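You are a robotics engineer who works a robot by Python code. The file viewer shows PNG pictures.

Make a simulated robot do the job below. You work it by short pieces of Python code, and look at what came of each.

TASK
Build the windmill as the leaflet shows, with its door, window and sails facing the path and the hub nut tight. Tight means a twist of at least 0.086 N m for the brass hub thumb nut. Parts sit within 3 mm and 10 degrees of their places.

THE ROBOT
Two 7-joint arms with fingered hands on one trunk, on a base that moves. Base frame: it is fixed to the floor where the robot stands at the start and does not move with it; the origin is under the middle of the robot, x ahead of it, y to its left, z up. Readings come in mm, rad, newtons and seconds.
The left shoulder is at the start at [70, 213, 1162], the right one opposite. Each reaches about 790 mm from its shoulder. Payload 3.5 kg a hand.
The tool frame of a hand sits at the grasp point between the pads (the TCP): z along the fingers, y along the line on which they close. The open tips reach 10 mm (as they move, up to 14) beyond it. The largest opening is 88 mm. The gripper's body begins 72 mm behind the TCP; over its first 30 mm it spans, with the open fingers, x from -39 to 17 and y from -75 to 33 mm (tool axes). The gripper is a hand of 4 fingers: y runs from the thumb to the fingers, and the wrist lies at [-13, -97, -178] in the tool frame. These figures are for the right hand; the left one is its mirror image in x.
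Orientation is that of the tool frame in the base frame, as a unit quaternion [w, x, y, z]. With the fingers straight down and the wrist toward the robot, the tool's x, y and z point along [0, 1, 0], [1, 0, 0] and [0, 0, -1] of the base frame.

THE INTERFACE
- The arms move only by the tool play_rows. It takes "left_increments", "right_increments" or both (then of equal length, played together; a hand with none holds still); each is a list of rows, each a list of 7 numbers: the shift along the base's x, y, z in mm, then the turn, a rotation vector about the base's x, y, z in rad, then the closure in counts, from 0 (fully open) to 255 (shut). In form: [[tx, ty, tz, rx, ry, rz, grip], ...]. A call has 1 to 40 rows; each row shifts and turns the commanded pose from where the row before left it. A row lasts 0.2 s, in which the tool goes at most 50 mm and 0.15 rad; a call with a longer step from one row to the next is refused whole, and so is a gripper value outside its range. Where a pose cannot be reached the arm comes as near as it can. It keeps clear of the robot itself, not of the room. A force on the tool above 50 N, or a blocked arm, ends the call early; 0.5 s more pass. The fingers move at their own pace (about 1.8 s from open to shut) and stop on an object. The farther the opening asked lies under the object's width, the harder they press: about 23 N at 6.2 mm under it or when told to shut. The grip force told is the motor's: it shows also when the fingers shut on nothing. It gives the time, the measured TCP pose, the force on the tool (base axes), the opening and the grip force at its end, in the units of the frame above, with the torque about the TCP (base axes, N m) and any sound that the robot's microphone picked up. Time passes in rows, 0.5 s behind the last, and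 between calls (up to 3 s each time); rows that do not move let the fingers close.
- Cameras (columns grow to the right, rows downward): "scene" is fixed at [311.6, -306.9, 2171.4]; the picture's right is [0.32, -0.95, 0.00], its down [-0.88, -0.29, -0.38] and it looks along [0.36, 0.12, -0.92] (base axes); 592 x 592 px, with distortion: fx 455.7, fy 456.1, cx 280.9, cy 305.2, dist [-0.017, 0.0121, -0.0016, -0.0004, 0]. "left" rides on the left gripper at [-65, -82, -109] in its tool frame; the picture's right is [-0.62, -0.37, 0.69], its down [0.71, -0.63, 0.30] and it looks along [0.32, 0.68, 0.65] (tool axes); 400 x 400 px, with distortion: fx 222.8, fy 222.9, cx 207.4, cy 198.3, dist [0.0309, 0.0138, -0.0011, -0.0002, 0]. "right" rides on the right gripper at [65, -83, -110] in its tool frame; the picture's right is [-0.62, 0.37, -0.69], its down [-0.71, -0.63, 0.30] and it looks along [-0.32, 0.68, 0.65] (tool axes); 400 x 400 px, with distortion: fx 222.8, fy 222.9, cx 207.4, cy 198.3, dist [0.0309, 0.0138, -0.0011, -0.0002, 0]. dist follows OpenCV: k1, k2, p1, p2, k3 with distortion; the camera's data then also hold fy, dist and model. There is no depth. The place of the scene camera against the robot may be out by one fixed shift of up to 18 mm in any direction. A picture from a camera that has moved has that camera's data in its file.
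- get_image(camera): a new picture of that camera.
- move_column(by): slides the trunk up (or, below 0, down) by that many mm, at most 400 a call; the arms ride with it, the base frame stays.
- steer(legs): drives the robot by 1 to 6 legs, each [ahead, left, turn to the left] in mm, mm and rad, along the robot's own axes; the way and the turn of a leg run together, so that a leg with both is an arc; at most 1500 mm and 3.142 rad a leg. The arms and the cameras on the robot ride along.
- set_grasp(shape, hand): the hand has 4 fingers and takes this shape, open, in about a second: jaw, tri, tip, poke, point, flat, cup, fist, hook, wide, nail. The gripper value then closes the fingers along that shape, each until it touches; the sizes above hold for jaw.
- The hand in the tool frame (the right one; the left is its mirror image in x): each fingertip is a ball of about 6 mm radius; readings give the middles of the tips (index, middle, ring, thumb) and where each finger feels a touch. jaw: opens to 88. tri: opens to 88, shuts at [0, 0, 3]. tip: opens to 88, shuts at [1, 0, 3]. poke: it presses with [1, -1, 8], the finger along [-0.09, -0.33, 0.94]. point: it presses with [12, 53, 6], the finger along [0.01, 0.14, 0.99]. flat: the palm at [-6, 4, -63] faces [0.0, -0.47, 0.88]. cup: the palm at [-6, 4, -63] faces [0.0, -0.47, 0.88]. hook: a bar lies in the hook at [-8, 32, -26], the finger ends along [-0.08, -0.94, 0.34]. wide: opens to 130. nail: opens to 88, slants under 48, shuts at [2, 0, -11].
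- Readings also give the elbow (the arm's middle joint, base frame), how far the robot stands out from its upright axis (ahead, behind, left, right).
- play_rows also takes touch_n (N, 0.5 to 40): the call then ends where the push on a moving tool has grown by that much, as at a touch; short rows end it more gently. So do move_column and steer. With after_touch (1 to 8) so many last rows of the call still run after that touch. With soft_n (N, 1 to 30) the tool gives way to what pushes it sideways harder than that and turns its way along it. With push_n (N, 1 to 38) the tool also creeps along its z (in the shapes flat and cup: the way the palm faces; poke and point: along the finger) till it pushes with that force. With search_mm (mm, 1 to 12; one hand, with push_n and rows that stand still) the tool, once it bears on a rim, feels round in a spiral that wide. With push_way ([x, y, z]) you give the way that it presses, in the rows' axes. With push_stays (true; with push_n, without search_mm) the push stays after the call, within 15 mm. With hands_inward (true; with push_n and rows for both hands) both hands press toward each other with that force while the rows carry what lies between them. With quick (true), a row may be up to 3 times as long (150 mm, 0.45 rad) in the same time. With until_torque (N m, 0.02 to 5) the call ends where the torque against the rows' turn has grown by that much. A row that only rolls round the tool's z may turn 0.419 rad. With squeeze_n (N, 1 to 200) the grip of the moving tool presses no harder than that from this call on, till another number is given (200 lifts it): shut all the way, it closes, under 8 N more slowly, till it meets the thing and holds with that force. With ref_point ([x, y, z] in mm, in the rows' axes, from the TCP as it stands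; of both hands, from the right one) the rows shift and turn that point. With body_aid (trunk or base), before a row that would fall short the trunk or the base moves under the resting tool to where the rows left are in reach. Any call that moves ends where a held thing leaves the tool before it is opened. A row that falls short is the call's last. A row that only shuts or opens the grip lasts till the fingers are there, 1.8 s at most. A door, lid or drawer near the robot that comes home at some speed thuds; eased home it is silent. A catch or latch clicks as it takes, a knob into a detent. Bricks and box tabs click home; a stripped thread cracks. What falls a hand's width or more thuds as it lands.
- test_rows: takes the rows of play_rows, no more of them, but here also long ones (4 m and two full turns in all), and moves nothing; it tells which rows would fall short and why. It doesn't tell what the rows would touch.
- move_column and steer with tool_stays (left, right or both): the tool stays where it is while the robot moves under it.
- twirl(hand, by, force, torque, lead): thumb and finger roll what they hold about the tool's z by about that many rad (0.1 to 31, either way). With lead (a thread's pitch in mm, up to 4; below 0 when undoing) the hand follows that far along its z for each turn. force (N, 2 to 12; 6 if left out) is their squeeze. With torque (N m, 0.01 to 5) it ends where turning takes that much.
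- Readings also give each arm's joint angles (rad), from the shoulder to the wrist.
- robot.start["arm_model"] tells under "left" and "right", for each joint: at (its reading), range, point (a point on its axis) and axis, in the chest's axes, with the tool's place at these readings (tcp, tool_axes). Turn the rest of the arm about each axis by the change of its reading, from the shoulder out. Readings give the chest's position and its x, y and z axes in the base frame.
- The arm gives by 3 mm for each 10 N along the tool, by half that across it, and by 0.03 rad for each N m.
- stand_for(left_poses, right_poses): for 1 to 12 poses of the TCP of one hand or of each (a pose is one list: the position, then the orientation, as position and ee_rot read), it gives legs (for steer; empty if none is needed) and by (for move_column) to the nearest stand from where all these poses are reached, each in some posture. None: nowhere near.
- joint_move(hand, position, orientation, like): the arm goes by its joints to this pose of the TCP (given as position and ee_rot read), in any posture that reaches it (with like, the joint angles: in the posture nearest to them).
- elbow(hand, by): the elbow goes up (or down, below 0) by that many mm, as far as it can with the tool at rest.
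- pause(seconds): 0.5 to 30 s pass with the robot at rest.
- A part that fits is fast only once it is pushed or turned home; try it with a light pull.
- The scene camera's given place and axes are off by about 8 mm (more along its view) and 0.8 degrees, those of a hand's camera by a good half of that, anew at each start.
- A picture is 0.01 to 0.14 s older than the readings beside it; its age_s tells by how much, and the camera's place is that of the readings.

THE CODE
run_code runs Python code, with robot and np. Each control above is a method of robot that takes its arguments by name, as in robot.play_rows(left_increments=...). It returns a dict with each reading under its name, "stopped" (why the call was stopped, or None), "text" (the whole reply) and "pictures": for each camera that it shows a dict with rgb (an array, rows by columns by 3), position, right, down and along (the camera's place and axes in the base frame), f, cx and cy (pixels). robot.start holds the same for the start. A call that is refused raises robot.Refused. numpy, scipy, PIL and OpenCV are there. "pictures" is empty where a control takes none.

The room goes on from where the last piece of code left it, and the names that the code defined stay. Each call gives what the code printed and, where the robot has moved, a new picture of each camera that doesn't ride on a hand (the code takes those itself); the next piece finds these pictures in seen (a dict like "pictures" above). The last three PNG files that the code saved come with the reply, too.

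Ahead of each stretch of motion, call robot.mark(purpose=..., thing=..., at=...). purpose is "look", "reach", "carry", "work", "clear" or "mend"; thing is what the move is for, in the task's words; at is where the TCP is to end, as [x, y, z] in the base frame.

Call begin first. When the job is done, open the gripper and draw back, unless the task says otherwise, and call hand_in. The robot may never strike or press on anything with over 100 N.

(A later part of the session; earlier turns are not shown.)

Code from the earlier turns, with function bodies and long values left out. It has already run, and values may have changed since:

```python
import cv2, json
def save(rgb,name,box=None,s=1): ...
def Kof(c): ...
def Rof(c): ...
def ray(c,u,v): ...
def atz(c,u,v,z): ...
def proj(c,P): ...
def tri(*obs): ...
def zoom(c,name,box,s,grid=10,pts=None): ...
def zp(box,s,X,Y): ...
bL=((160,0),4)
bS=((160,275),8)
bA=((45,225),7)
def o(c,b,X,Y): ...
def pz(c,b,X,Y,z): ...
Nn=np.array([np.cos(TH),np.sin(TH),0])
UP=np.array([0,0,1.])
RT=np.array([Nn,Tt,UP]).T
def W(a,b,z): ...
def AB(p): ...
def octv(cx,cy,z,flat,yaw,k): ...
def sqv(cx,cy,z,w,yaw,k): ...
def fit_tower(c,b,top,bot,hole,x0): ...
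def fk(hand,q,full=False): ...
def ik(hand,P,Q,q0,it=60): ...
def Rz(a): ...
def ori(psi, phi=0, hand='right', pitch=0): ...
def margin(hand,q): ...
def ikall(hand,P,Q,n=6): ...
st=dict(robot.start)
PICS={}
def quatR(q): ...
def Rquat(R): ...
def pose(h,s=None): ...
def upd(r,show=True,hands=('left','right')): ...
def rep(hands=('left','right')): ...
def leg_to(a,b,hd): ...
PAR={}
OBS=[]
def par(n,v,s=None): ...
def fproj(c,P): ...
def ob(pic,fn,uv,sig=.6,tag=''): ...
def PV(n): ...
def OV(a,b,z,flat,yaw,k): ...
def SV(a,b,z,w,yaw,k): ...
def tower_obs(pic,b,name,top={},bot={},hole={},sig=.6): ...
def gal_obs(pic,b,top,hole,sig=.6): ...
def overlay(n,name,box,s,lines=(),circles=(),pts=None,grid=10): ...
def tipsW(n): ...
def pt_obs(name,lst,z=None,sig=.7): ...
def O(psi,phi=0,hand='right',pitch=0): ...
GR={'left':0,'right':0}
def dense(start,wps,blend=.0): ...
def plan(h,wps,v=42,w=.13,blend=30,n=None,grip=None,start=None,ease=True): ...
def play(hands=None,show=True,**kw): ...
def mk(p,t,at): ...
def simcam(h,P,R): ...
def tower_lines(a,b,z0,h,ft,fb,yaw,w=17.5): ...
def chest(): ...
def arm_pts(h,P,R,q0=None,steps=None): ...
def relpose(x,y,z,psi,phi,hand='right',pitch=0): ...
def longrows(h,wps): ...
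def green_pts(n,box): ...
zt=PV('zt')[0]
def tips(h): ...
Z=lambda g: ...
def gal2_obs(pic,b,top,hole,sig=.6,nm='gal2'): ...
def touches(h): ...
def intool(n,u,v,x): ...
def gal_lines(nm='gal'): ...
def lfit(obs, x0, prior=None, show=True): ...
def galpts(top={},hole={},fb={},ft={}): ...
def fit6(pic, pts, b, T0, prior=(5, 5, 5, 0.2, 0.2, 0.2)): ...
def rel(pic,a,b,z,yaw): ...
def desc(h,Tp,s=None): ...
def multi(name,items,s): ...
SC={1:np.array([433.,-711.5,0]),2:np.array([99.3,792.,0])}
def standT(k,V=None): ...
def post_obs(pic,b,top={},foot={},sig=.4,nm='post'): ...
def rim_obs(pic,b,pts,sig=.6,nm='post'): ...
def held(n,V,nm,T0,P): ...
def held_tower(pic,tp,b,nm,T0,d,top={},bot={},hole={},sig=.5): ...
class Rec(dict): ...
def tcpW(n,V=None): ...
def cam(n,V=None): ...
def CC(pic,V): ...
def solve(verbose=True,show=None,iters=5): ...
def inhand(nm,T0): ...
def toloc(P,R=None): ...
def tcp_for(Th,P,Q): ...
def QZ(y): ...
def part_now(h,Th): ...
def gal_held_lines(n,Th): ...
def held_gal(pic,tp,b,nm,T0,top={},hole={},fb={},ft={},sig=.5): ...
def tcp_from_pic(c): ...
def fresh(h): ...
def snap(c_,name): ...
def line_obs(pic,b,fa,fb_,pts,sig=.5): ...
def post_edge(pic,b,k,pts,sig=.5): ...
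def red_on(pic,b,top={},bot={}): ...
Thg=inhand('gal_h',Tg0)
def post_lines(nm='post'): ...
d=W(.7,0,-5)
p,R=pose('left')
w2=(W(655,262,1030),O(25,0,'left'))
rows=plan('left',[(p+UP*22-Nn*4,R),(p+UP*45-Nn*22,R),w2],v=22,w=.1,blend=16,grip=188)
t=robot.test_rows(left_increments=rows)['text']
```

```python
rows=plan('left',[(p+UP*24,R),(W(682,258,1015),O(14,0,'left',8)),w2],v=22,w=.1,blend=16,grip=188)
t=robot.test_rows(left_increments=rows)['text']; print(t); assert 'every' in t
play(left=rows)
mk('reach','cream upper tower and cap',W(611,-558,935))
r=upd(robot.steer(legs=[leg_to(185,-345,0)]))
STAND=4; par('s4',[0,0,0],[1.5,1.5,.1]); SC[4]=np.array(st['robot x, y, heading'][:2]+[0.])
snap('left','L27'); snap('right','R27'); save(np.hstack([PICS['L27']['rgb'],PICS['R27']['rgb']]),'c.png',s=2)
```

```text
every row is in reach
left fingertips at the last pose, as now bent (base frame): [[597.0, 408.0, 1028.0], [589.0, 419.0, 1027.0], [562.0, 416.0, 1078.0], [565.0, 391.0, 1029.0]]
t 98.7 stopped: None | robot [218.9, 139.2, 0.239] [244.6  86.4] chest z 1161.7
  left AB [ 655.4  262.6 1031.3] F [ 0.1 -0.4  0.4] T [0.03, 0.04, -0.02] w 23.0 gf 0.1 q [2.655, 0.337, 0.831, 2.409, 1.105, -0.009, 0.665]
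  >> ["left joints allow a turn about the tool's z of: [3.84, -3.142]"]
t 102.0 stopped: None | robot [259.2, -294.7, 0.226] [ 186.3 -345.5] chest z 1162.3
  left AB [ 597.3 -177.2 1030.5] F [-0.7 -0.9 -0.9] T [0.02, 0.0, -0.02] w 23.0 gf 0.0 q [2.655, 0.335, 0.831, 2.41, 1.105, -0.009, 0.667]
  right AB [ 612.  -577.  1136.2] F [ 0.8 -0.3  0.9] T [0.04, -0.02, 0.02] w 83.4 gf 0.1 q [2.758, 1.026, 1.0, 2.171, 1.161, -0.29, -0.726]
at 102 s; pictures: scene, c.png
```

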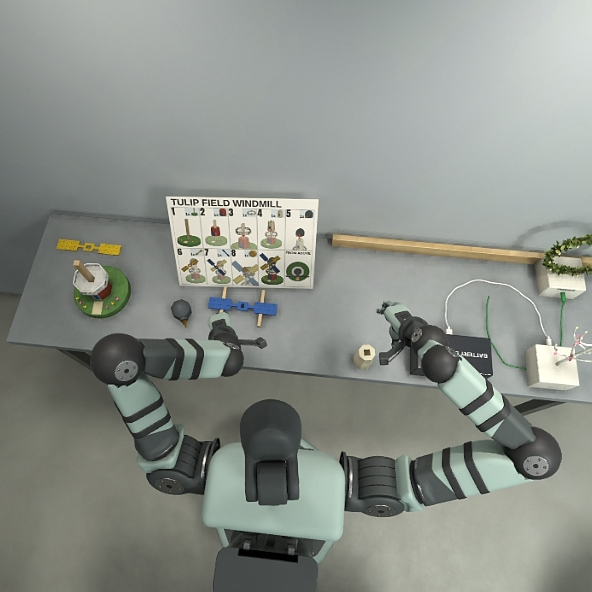

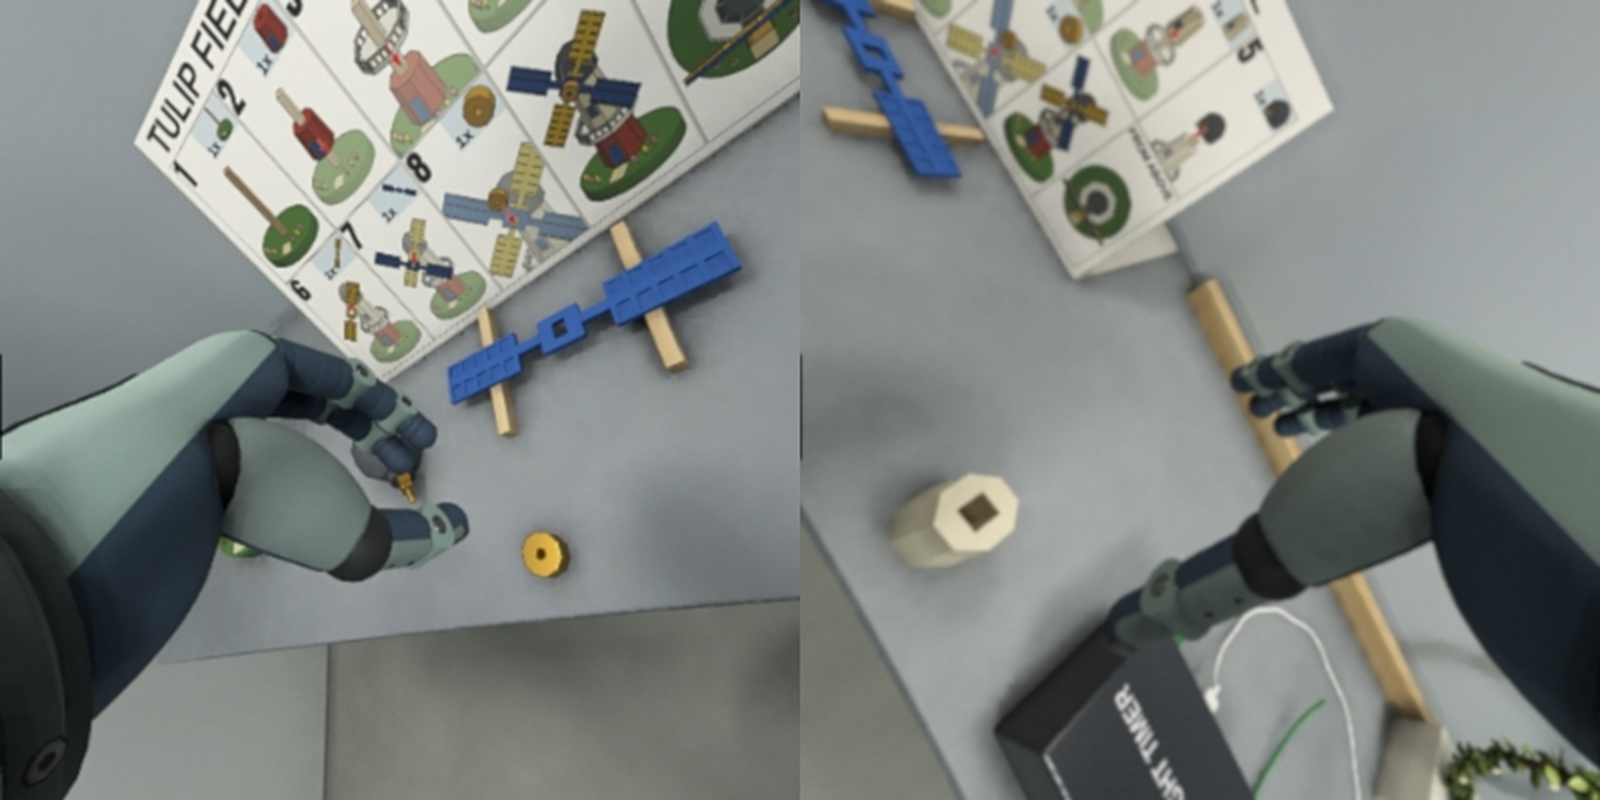

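```python
def rectify(n,P0,ex,ey,w,h,s):
    c=cam(n); X,Y=np.meshgrid(np.arange(int(w*s))/s,np.arange(int(h*s))/s); uv=fproj(c,P0+X[...,None]*ex+Y[...,None]*ey).astype(np.float32)
    return cv2.remap(PICS[n]['rgb'],uv[...,0],uv[...,1],cv2.INTER_CUBIC)
TL,TR,BL=[RT@PV(k) for k in('leaf TL','leaf TR','leaf BL')]; ex=(TR-TL); w=np.linalg.norm(ex); ex/=w; ey=BL-TL; h=np.linalg.norm(ey); ey/=h
save(rectify('L27',TL,ex,ey,w,h,3.2),'a.png')
zoom(PICS['R27'],'b.png',(35,225,120,295),12)
zoom(PICS['L27'],'c.png',(165,205,295,300),9)
```

```text
at 102 s; pictures: a.png, b.png, c.png
```

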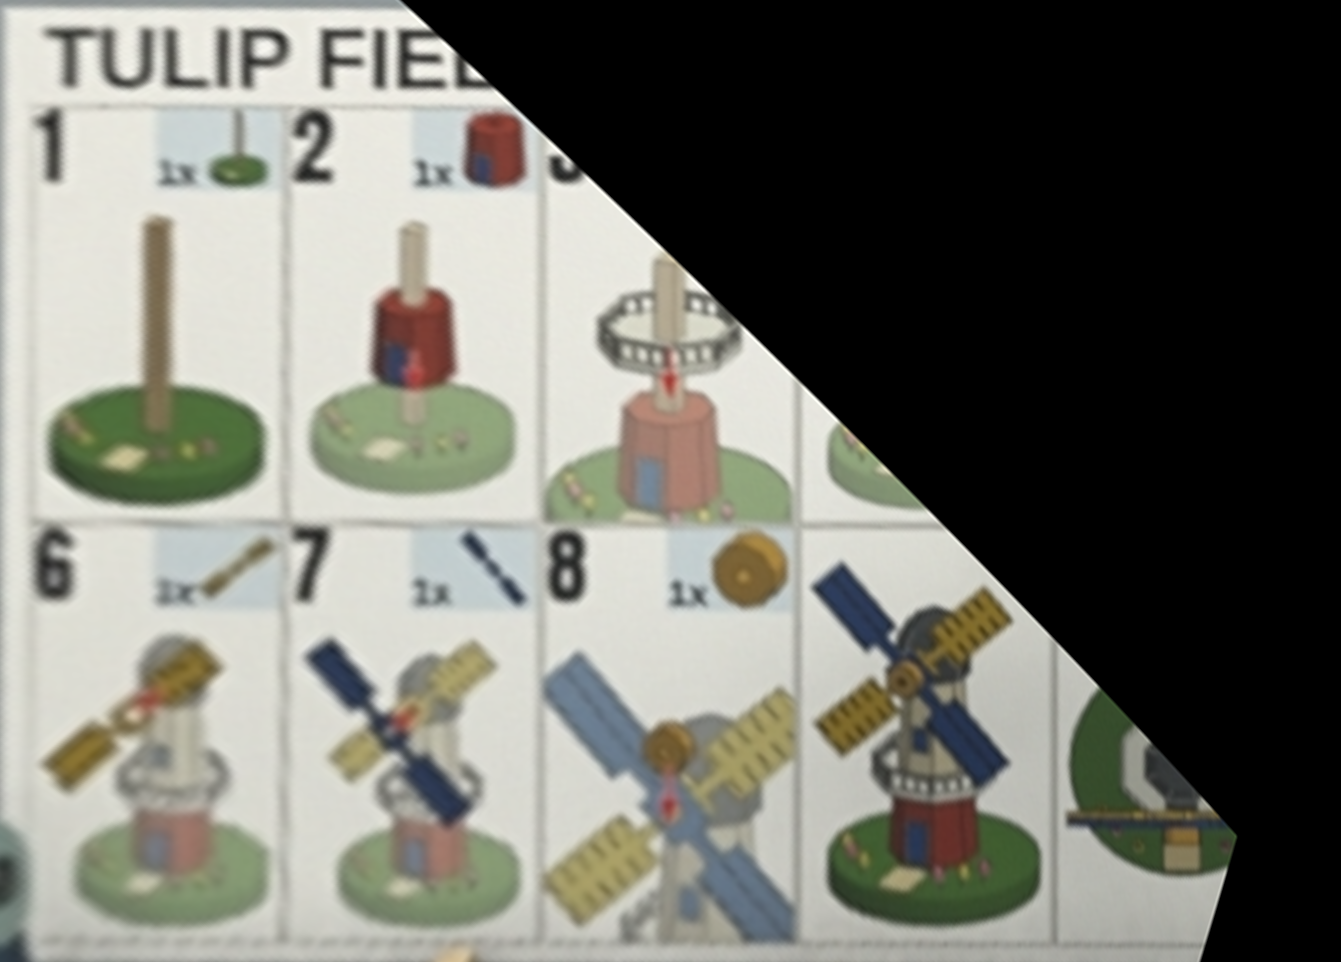

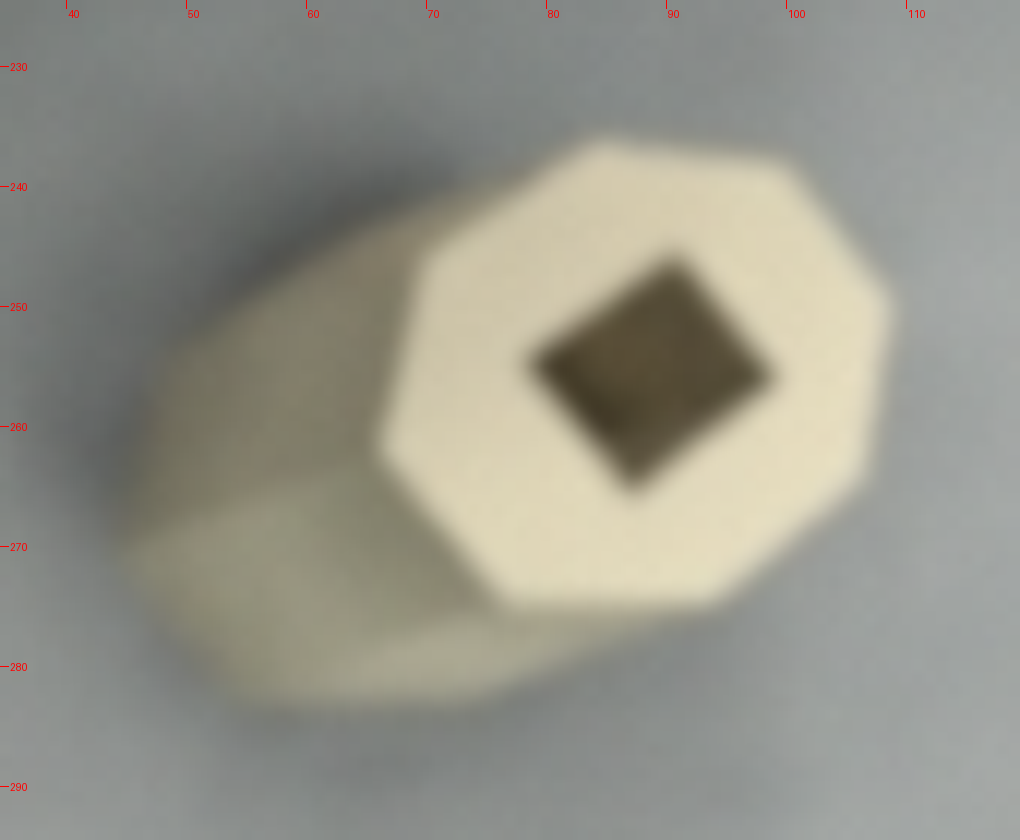

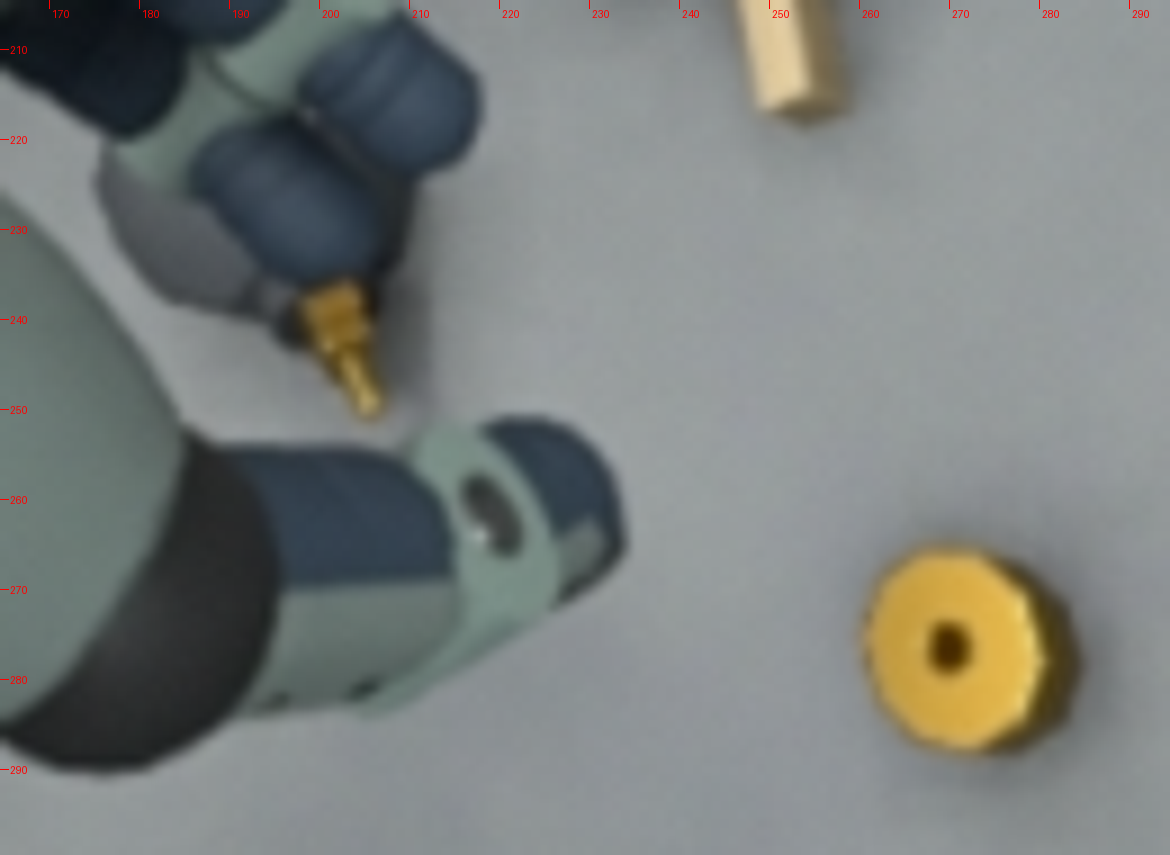

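```python
def auto(pic,b,fns,pix,sig=.6,tag='',tol=6):
    # match each picked pixel with the nearest model point
    V={n:PAR[n]['v'] for n in PAR}; c=cam(pic); pr=np.array([fproj(c,f(V)) for f in fns.values()]); ks=list(fns); out=[]
    for p in pix:
        uv=np.array(zp(*b,*p)); d=np.linalg.norm(pr-uv,axis=1); i=d.argmin(); out.append((ks[i],round(float(d[i]),1)))
        if d[i]<tol: ob(pic,fns[ks[i]],uv,sig,tag+str(ks[i]))
    print(pic,out)
def towerf(name,d,part):
    if part=='top': return {('top',k):(lambda V,k=k:OV(V[name][0],V[name][1],V['zt'][0]+V[d][0],V[d][1],V[name][2],k)) for k in range(8)}
    if part=='bot': return {('bot',k):(lambda V,k=k:OV(V[name][0],V[name][1],V['zt'][0],V[d][2],V[name][2],k)) for k in range(8)}
    return {('hole',k):(lambda V,k=k:SV(V[name][0],V[name][1],V['zt'][0]+V[d][0],V[d][3],V[name][2],k)) for k in range(4)}
b_=((35,225),12)
auto('R27',b_,towerf('cream','cream_d','top'),[(598,135),(783,158),(898,298),(868,476),(717,606),(503,609),(372,447),(421,260)],.5,'cream')
auto('R27',b_,towerf('cream','cream_d','hole'),[(678,244),(784,378),(633,501),(521,364)],.5,'cream')
auto('R27',b_,towerf('cream','cream_d','bot'),[(166,355),(112,552),(238,708),(470,712)],.9,'cream')
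# cap: octagonal band (height, flats), axle tip
print(PV('axle tip'),AB(atz(cam('S0'),*zp(*bA,953,592),895)),AB(atz(cam('R21'),*zp((10,145),12,590,380),892)))
par('cap',[714,-37,10]); par('cap_d',[26,54,54,17.4])
solve(show=['cream','cream_d','s4'])
a,b,y=PV('cap')
for n,nm,box in (('R21','a.png',(10,145,100,220)),('R0','b.png',(12,62,102,137)),('R16','c.png',(40,175,130,250))):
    overlay(n,nm,box,12,lines=tower_lines(a,b,zt,26,54,54,y)[:2],pts=[OV(a,b,zt,54,y,k) for k in range(8)])
```

```text
R27 [(('top', 1), 0.5), (('top', 0), 0.2), (('top', 7), 0.5), (('top', 6), 0.4), (('top', 5), 1.1), (('top', 4), 1.1), (('top', 3), 0.4), (('top', 2), 1.3)]
R27 [(('hole', 0), 0.5), (('hole', 3), 0.9), (('hole', 2), 1.2), (('hole', 1), 0.9)]
R27 [(('bot', 2), 0.4), (('bot', 3), 0.2), (('bot', 4), 0.9), (('bot', 5), 1.6)]
[652.5 -26.1 875.1] [701.4  -3.9 895. ] [703.9  -2.3 892. ]
cream [ 609.3 -558.8    8.8] sd [1.  0.8 0.4]
cream_d [83.7 45.5 54.  17.6] sd [1.8 0.4 1.1 0.4]
s4 [-0.1  0.3 -0. ] sd [1.  1.1 0.1]
rms 0.61 worst [('L9', 'gal3 top1', [-0.1, 1.6]), ('R15', 'post top0', [-0.9, -0.8]), ('L9', 'gal3 top4', [-1.2, -0.7]), ('L21', 'post top2', [0.8, -0.6]), ('L9', 'gal3 top5', [0.9, 0.6])]
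at 102 s; pictures: a.png, b.png, c.png
```

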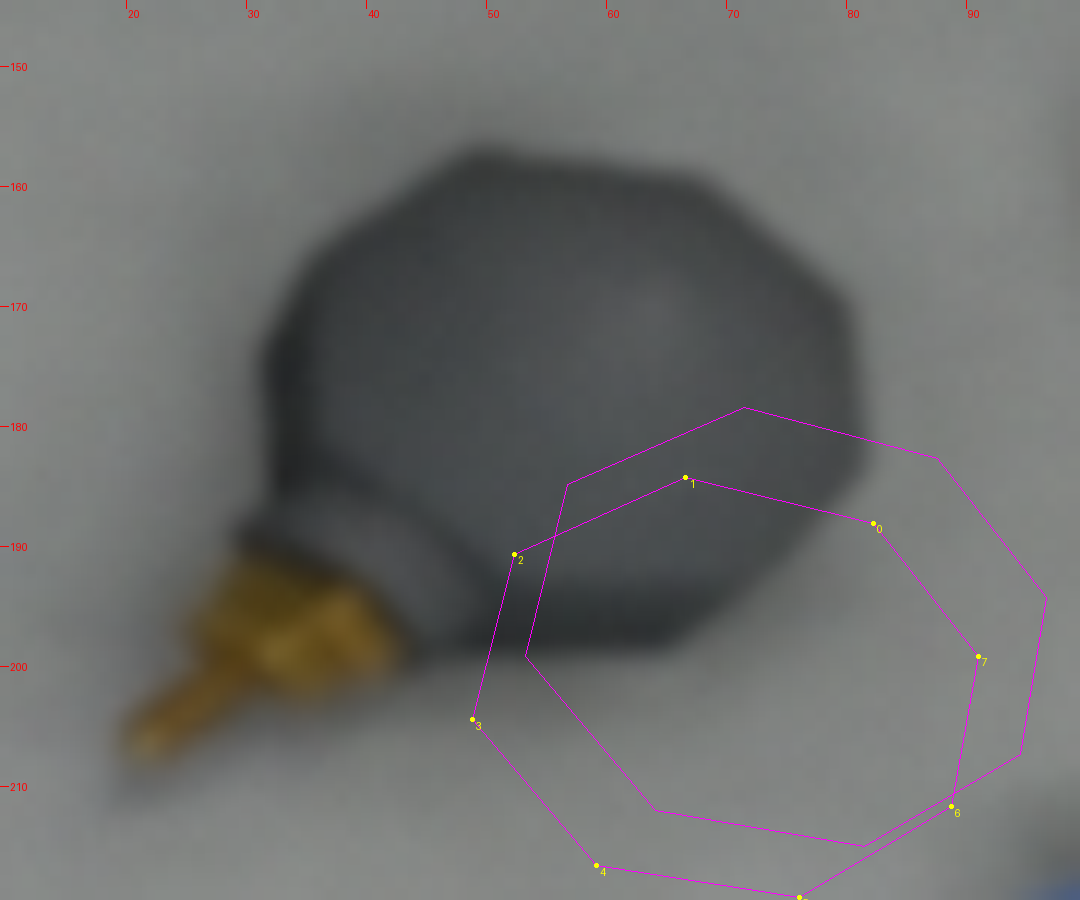

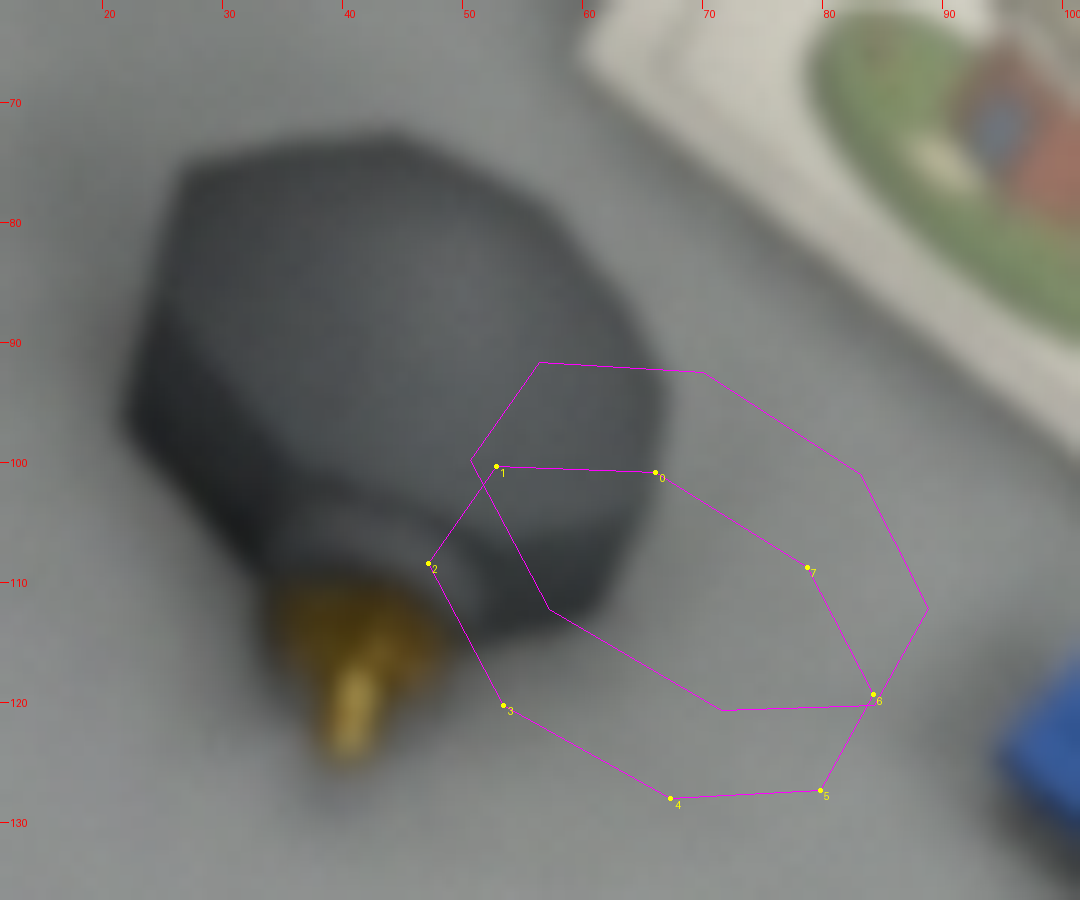

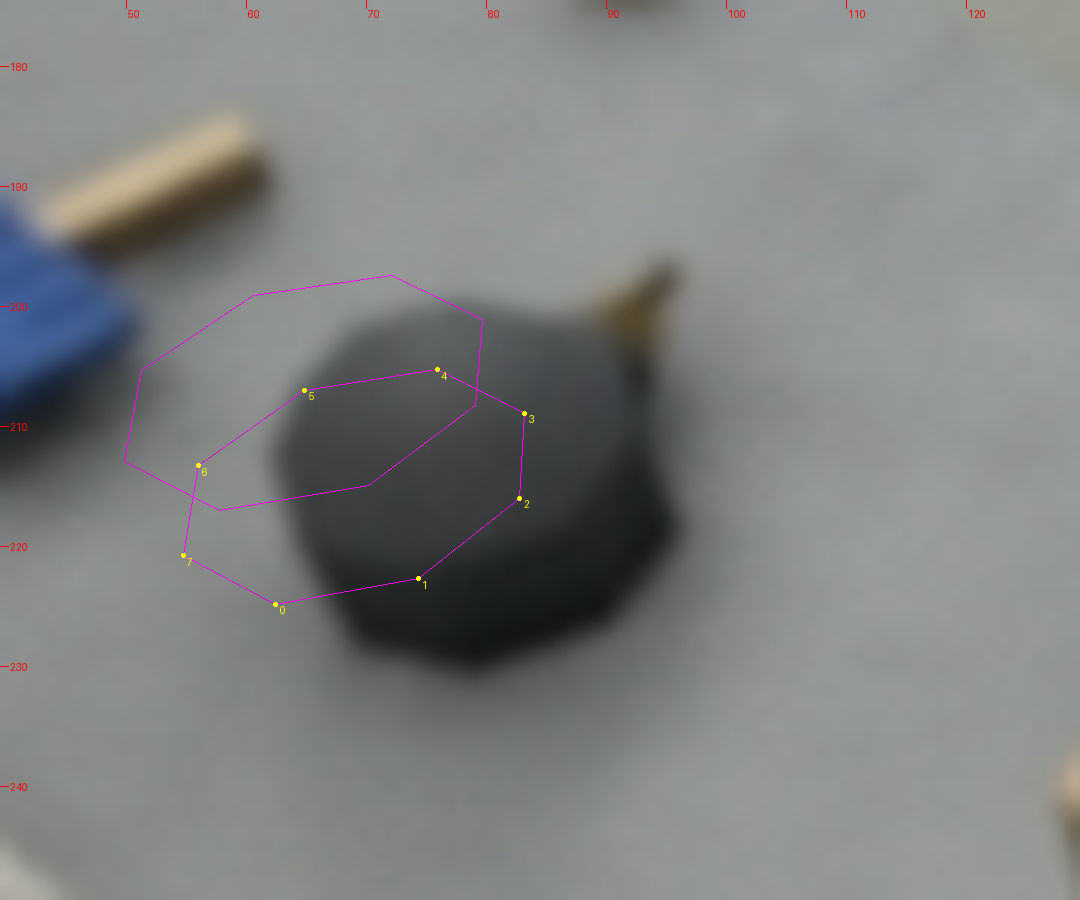

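```python
par('cap',[703,-3,24]); par('cap_d',[26,54,54,17.4],[10,10,10,.1]); par('ax_d',[56,15])
tower_obs('R21',((10,145),12),'cap',{1:(478,145),0:(702,177),7:(848,295),6:(872,466),2:(312,262)},{2:(258,365),5:(672,655)},sig=.7)
tower_obs('R0',((12,62),12),'cap',{1:(185,167),0:(398,128),6:(672,388)},{2:(118,418),5:(603,613)},sig=.7)
tower_obs('R16',((40,175),12),'cap',{},{7:(355,637),0:(475,676),1:(612,625),2:(687,524)},sig=.6)
def capP(V,P,nm='cap'): return W(V[nm][0],V[nm][1],V['zt'][0])+QZ(V[nm][2])@np.array(P)
tipf=lambda V:capP(V,[-V['ax_d'][0],0,V['ax_d'][1]])
for n,b_,p in [('R21',((10,145),12),(135,752)),('R0',((12,62),12),(343,760)),('R16',((40,175),12),(672,268)),('L27',((165,205),9),(372,410)),('L0',bL,(714,598)),('S0',bS,(207,418))]: ob(n,tipf,zp(*b_,*p),.7,'axle')
pt_obs('nut',[('L27',((165,205),9),949,648)])
solve(show=['cap','cap_d','ax_d','cream','cream_d','nut'])
ca,cb,cy=PV('cream'); a,b,y=PV('cap')
HR=(W(ca+12,cb-48,1020),O(cy+45,0)); c=simcam('right',*HR); print(AB(c['position']),fproj(c,np.array([W(ca,cb-26,880),W(ca,cb,944)])))
for psi in (y+45,y+90,y-45):
    HL=(W(a-15,b-10,960),O(psi,0,'left')); c=simcam('left',*HL); print(psi,AB(c['position']),fproj(c,np.array([W(a,b,886),W(652,-26,875)])).tolist(),robot.test_rows(left_increments=longrows('left',[HL,(W(a,b,875),HL[1])]))['text'].split('\n')[0])
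print(robot.test_rows(right_increments=longrows('right',[HR,(W(ca,cb,935),HR[1])]))['text'])
```

```text
cap [706.9  -1.4  24.3] sd [1.  0.8 0.4]
cap_d [31.9 54.2 54.3 17.4] sd [1.4 0.7 0.9 0.1]
ax_d [59.7 15.9] sd [0.9 1.4]
cream [ 609.2 -559.3    8.8] sd [1.  0.8 0.4]
cream_d [83.5 45.5 54.  17.6] sd [1.8 0.4 1.1 0.4]
nut [ 592.2 -131.2  871.6] sd [1.1 0.9 1.5]
rms 0.63 worst [('R0', 'cap top0', [-2.8, 1.2]), ('L9', 'gal3 top1', [-0.1, 1.6]), ('R15', 'post top0', [-0.8, -0.8]), ('L9', 'gal3 top4', [-1.2, -0.7]), ('L21', 'post top2', [0.8, -0.6])]
[ 516.4 -637.6 1129.5] [[107.  240.4]
 [137.3 200.9]]
69.3186687955672 [ 726.9 -120.6 1074.2] [[264.8997295430458, 235.43088382964396], [264.1317829970564, 303.2227654939212]] every row is in reach
114.3186687955672 [ 793.9  -63.8 1074.2] [[277.5850277266632, 239.7172661207249], [240.74315802096322, 279.9756133825072]] every row is in reach
-20.681331204432794 [ 582.6  -46.4 1074.2] [[249.2269355241973, 255.5575716990796], [318.6487636641802, 266.9390723707543]] every row is in reach
every row is in reach
right fingertips at the last pose, as now bent (base frame): [[734.0, -358.0, 933.0], [747.0, -363.0, 932.0], [760.0, -368.0, 934.0], [700.0, -451.0, 934.0]]
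at 102 s; pictures: scene
```

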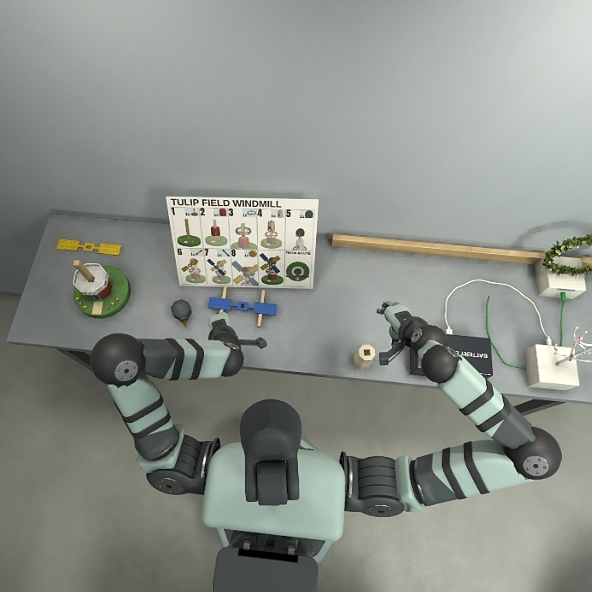

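```python
mk('reach','cream upper tower and cap',W(ca,cb,937))
upd(robot.set_grasp(shape='tri',hand='right'),False); upd(robot.set_grasp(shape='jaw',hand='left'),False); GR['left']=0; GR['right']=0
HL=(W(a-8,b-8,945),O(y+45,0,'left'))
play(right=plan('right',[HR],n=10,grip=30),left=plan('left',[HL],n=10,grip=20))
snap('left','L28'); snap('right','R28')
overlay('L28','a.png',(190,170,330,330),6,lines=tower_lines(a,b,zt,PV('cap_d')[0],54.2,54.2,y)[:2])
h,ft,fb,w=PV('cream_d')
overlay('R28','b.png',(60,160,200,290),7,lines=tower_lines(ca,cb,zt,h,ft,fb,cy),pts=[OV(ca,cb,zt,fb,cy,k) for k in range(8)])
```

```text
t 106.6 stopped: None | robot [259.2, -294.7, 0.226] [ 186.3 -345.5] chest z 1162.5
  left AB [702.   -8.9 945.4] F [0.3 0.  0.2] T [0.0, 0.0, 0.0] w 79.6 gf 0.0 q [2.255, 0.374, 0.469, 1.752, 1.164, -0.042, 0.752]
  right AB [ 621.7 -605.3 1019.9] F [-0.  -0.6 -0.1] T [0.0, 0.01, 0.02] w 77.8 gf 0.0 q [2.517, 1.241, 0.799, 2.059, 0.887, -0.375, -1.562]
  >> ["left joints allow a turn about the tool's z of: [5.061, -3.142]", "right joints allow a turn about the tool's z of: [4.887, -2.618]"]
at 107 s; pictures: scene, a.png, b.png
```

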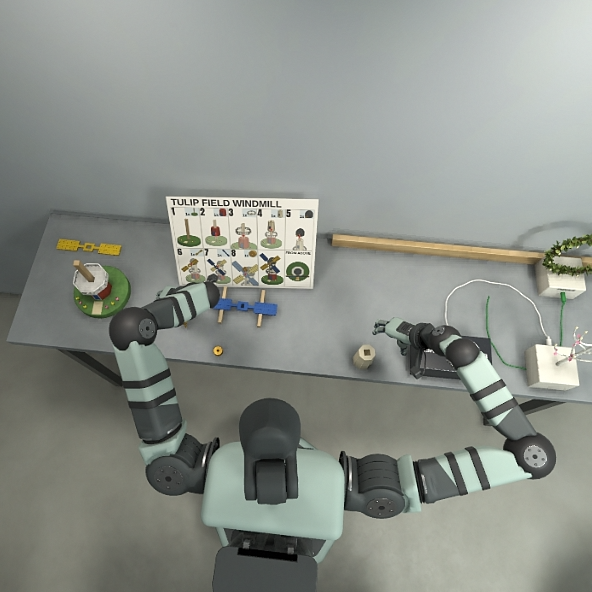

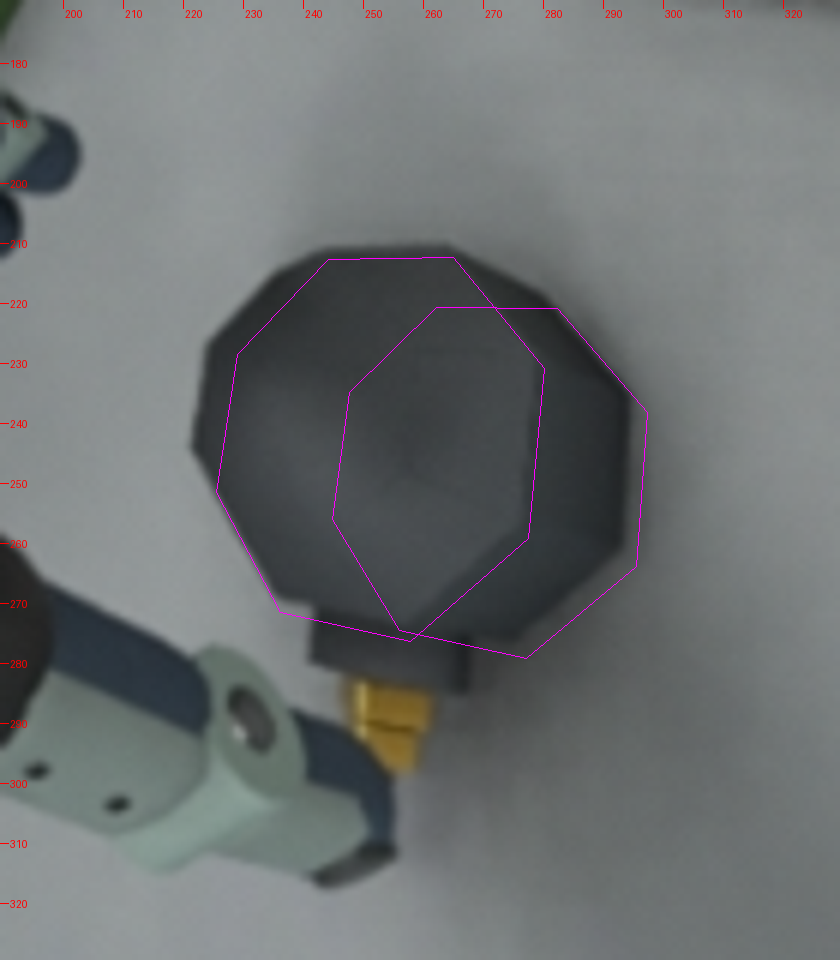

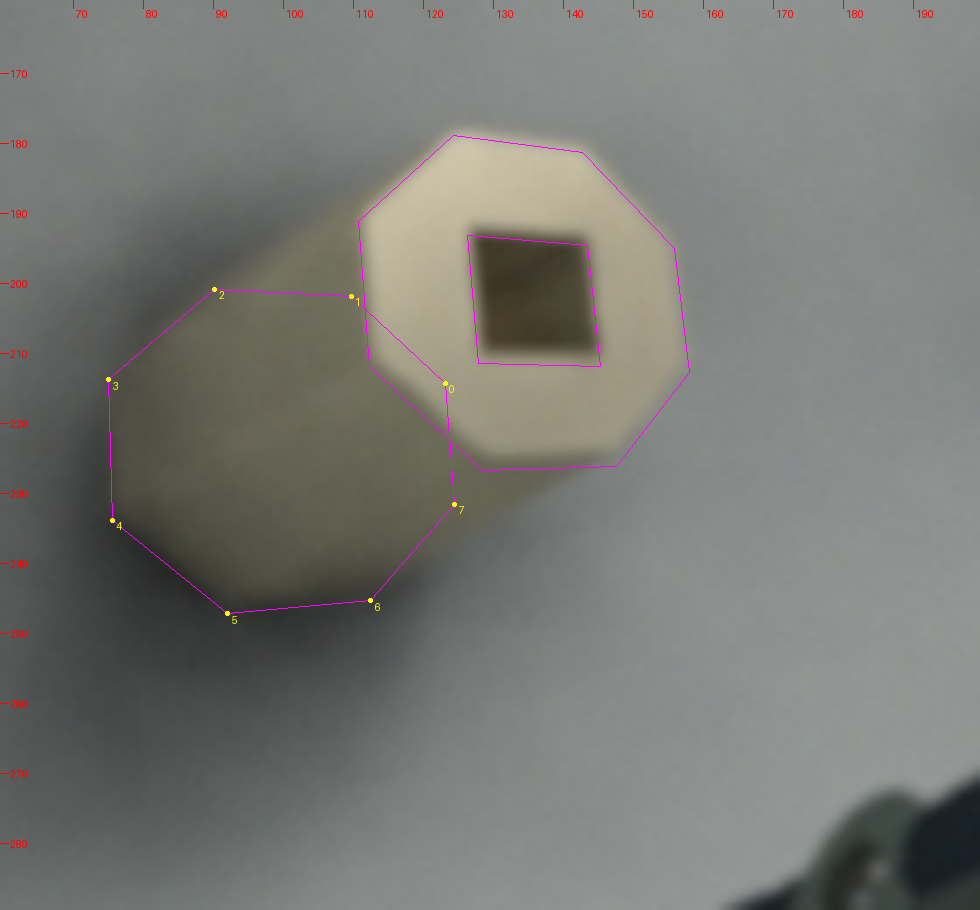

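```python
b_=((60,160),7)
auto('R28',b_,towerf('cream','cream_d','top'),[(457,128),(588,146),(677,245),(690,366),(620,456),(490,459),(370,358),(358,218)],.5,'cream')
auto('R28',b_,towerf('cream','cream_d','hole'),[(470,227),(589,236),(601,356),(480,353)],.5,'cream')
auto('R28',b_,towerf('cream','cream_d','bot'),[(107,382),(112,515),(232,606),(374,594)],.9,'cream')
b_=((190,170),6)
auto('L28',b_,towerf('cap','cap_d','bot'),[(545,292),(631,403),(625,547),(518,640)],.6,'cap')
auto('L28',b_,towerf('cap','cap_d','top'),[(450,243),(322,247),(277,596)],.7,'cap')
OBS[:]=[o_ for o_ in OBS if not(o_[0]=='R0' and o_[4]=='cap top0')]
solve(show=['cap','cap_d','ax_d','cream','cream_d','p_L28','p_R28'])
ca,cb,cy=PV('cream'); a,b,y=PV('cap'); hc=PV('cream_d')[0]
def fwd(psi,h): return RT@Rz(np.radians(psi))@np.array([0,1 if h=='right' else -1,0.])
GRc=toloc(W(ca,cb,zt+hc-10+3),O(cy+45,-4)); GLc=toloc(W(a,b,zt+17+3)+fwd(y+45,'left')*7,O(y+45,0,'left'))
print(AB(GRc[0]),AB(GLc[0]))
a_=plan('right',[(GRc[0]+UP*40,GRc[1]),GRc],v=18,n=9,blend=20,grip=45); b_=plan('left',[(GLc[0]+UP*45,GLc[1]),GLc],v=18,n=9,blend=14,grip=20)
play(right=a_,left=b_); print(tips('left'),tips('right'))
snap('left','L29'); snap('right','R29'); save(np.hstack([PICS['L29']['rgb'][130:350,130:350],PICS['R29']['rgb'][130:350,80:300]]),'c.png',s=3.5)
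```

```text
R28 [(('top', 2), 1.5), (('top', 1), 1.5), (('top', 0), 0.9), (('top', 7), 1.1), (('top', 6), 1.7), (('top', 5), 2.1), (('top', 4), 1.4), (('top', 3), 0.6)]
R28 [(('hole', 1), 1.4), (('hole', 0), 1.5), (('hole', 3), 1.6), (('hole', 2), 1.7)]
R28 [(('bot', 3), 0.3), (('bot', 4), 0.9), (('bot', 5), 1.4), (('bot', 6), 1.2)]
L28 [(('bot', 7), 3.6), (('bot', 6), 3.5), (('bot', 5), 4.0), (('bot', 4), 3.6)]
L28 [(('top', 7), 2.6), (('top', 0), 2.6), (('top', 3), 2.9)]
cap [707.2  -0.4  24.6] sd [0.8 0.7 0.3]
cap_d [30.6 54.6 54.1 17.4] sd [0.7 0.5 0.6 0.1]
ax_d [60.3 15.7] sd [0.8 1.3]
cream [ 608.7 -559.4    8.8] sd [0.8 0.7 0.3]
cream_d [84.5 45.4 53.8 17.4] sd [0.9 0.3 0.8 0.3]
p_L28 [-0.02  0.   -0.  ] [-0.1 -0.6 -0.3] sd [0.11 0.11 0.11] [0.6 0.6 0.6]
p_R28 [ 0.    0.02 -0.01] [-0.1 -0.2 -0.1] sd [0.11 0.11 0.11] [0.5 0.6 0.6]
rms 0.61 worst [('L9', 'gal3 top1', [-0.1, 1.6]), ('R15', 'post top0', [-0.8, -0.8]), ('L9', 'gal3 top4', [-1.2, -0.7]), ('L21', 'post top2', [0.8, -0.6]), ('L22', 'gal_h top0', [0.6, -1.4])]
[ 609.3 -558.4  937.8] [714.2  -1.8 880.3]
t 108.8 stopped: None | robot [259.2, -294.7, 0.226] [ 186.3 -345.5] chest z 1162.5
  left AB [711.6  -2.  880.5] F [ 0.4 -0.2 -0.1] T [0.0, 0.03, -0.03] w 79.6 gf 0.0 q [2.072, 0.351, 0.435, 1.646, 1.073, 0.049, 0.777]
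  right AB [ 609.7 -559.7  938.2] F [ 0.   0.5 -0.4] T [-0.01, 0.01, 0.02] w 72.8 gf 0.1 q [2.295, 1.171, 0.728, 2.232, 0.642, -0.017, -1.532]
  >> ["left joints allow a turn about the tool's z of: [5.061, -1.047]", "right joints allow a turn about the tool's z of: [4.712, -2.443]"]
[[732.9  39.4 876.9]
 [719.7  45.2 876.4]
 [706.8  50.4 880.7]
 [694.9 -45.7 878.4]] [[ 628.6 -522.2  933.1]
 [ 640.3 -529.5  936.2]
 [ 620.5 -574.8  985.4]
 [ 585.3 -594.6  935.4]]
at 109 s; pictures: scene, c.png
```

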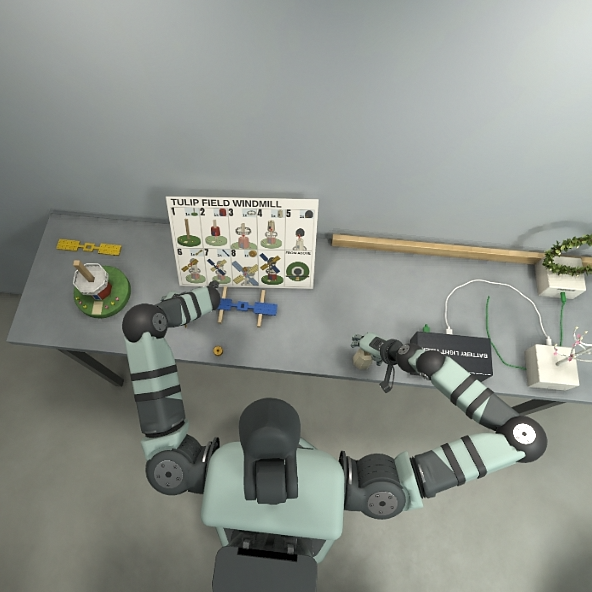

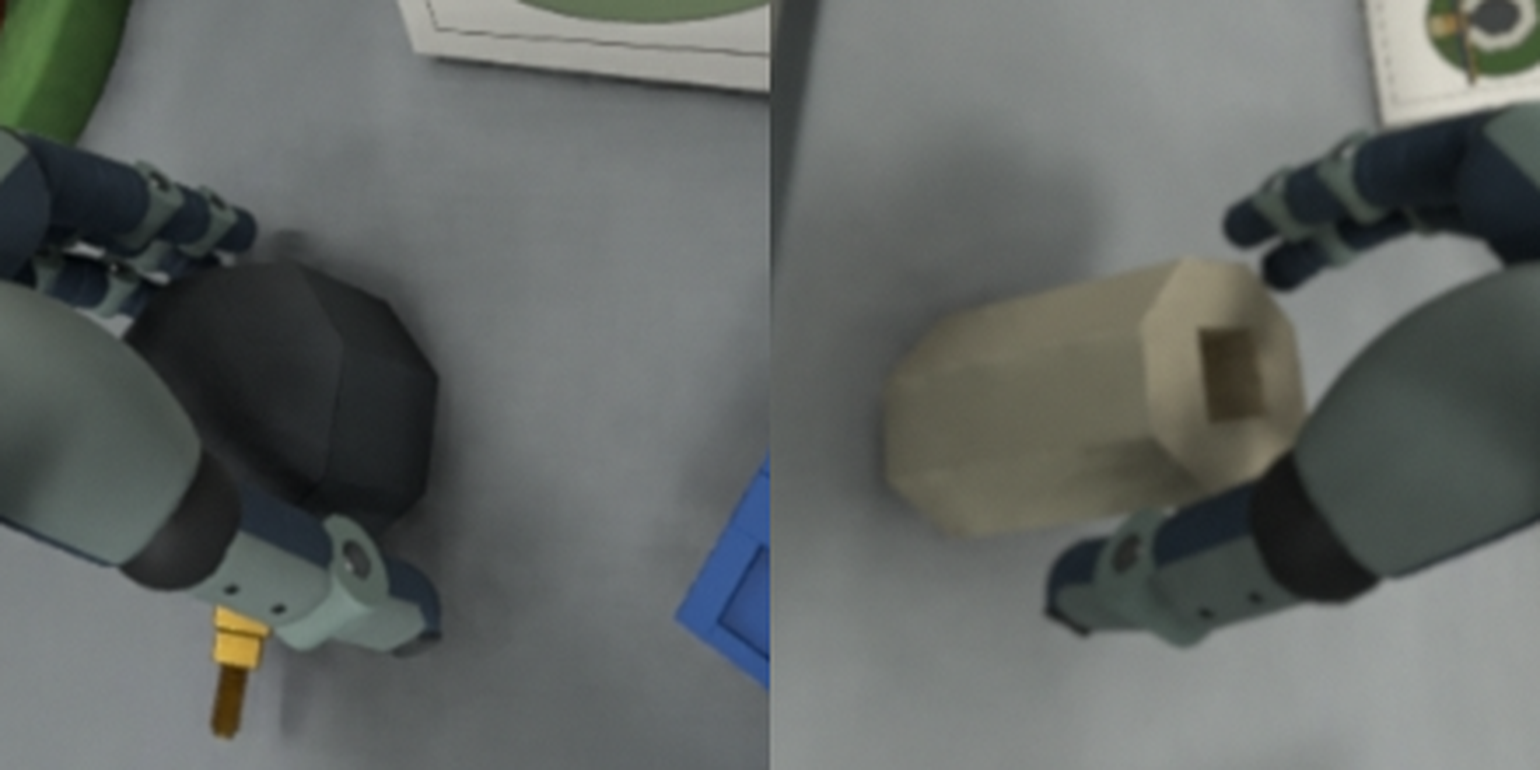

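```python
dl=(GLc[0]-PICS['L29']['tcp'][0]); dr=(GRc[0]-PICS['R29']['tcp'][0]); print(AB(dl),AB(dr))
play(left=[[*map(float,dl*.8),0,0,0,30],Z(255)],right=[[*map(float,dr*.8),0,0,0,55],Z(255)],squeeze_n=16)
print(st['left_fingertips'],st['right_fingertips'],touches('left'),touches('right'))
snap('left','L30'); snap('right','R30'); save(np.hstack([PICS['L30']['rgb'][130:350,130:350],PICS['R30']['rgb'][130:350,80:300]]),'c.png',s=3.5)
```

```text
[ 1.8 -1.5  0.5] [-0.1  0.6 -0.2]
t 110.8 stopped: None | robot [259.2, -294.7, 0.226] [ 186.3 -345.5] chest z 1162.5
  left AB [712.6  -3.4 882. ] F [ 0.1 -0.4 -0.9] T [-0.02, 0.03, -0.02] w 53.7 gf 16.2 q [2.073, 0.346, 0.438, 1.642, 1.075, 0.044, 0.777]
  right AB [ 609.8 -559.6  938.4] F [-0.3  0.1  0.4] T [-0.02, 0.02, 0.03] w 43.6 gf 0.1 q [2.295, 1.171, 0.728, 2.232, 0.642, -0.017, -1.532]
   left_touch [[-4.2, 27.1, 3.5], [9.0, 27.0, 4.0], None, [-0.4, -29.0, 1.8]]
   right_touch [[6.9, 20.3, 3.8], None, None, [0.5, -23.2, 3.4]]
  >> ['left_touch: [[-4.2, 27.1, 3.5], [9.0, 27.0, 4.0], -, [-0.4, -29.0, 1.8]]', 'right_touch: [[6.9, 20.3, 3.8], -, -, [0.5, -23.2, 3.4]]', "left joints allow a turn about the tool's z of: [5.061, -1.047]", "right joints allow a turn about the tool's z of: [4.712, -2.443]"]
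[[-4.9, 30.8, 3.5], [9.4, 32.5, 3.6], [22.5, 29.9, -0.2], [-0.2, -34.2, 3.0]] [[7.3, 26.9, 4.0], [-7.2, 27.4, 3.3], [-20.9, -6.0, -45.8], [-0.7, -30.1, 3.6]] [[726.1, 20.5, 878.5], [713.7, 25.0, 878.0], None, [702.7, -30.7, 880.2]] [[616.4, -539.3, 934.1], None, None, [596.0, -578.2, 935.0]]
at 111 s; pictures: scene, c.png
```

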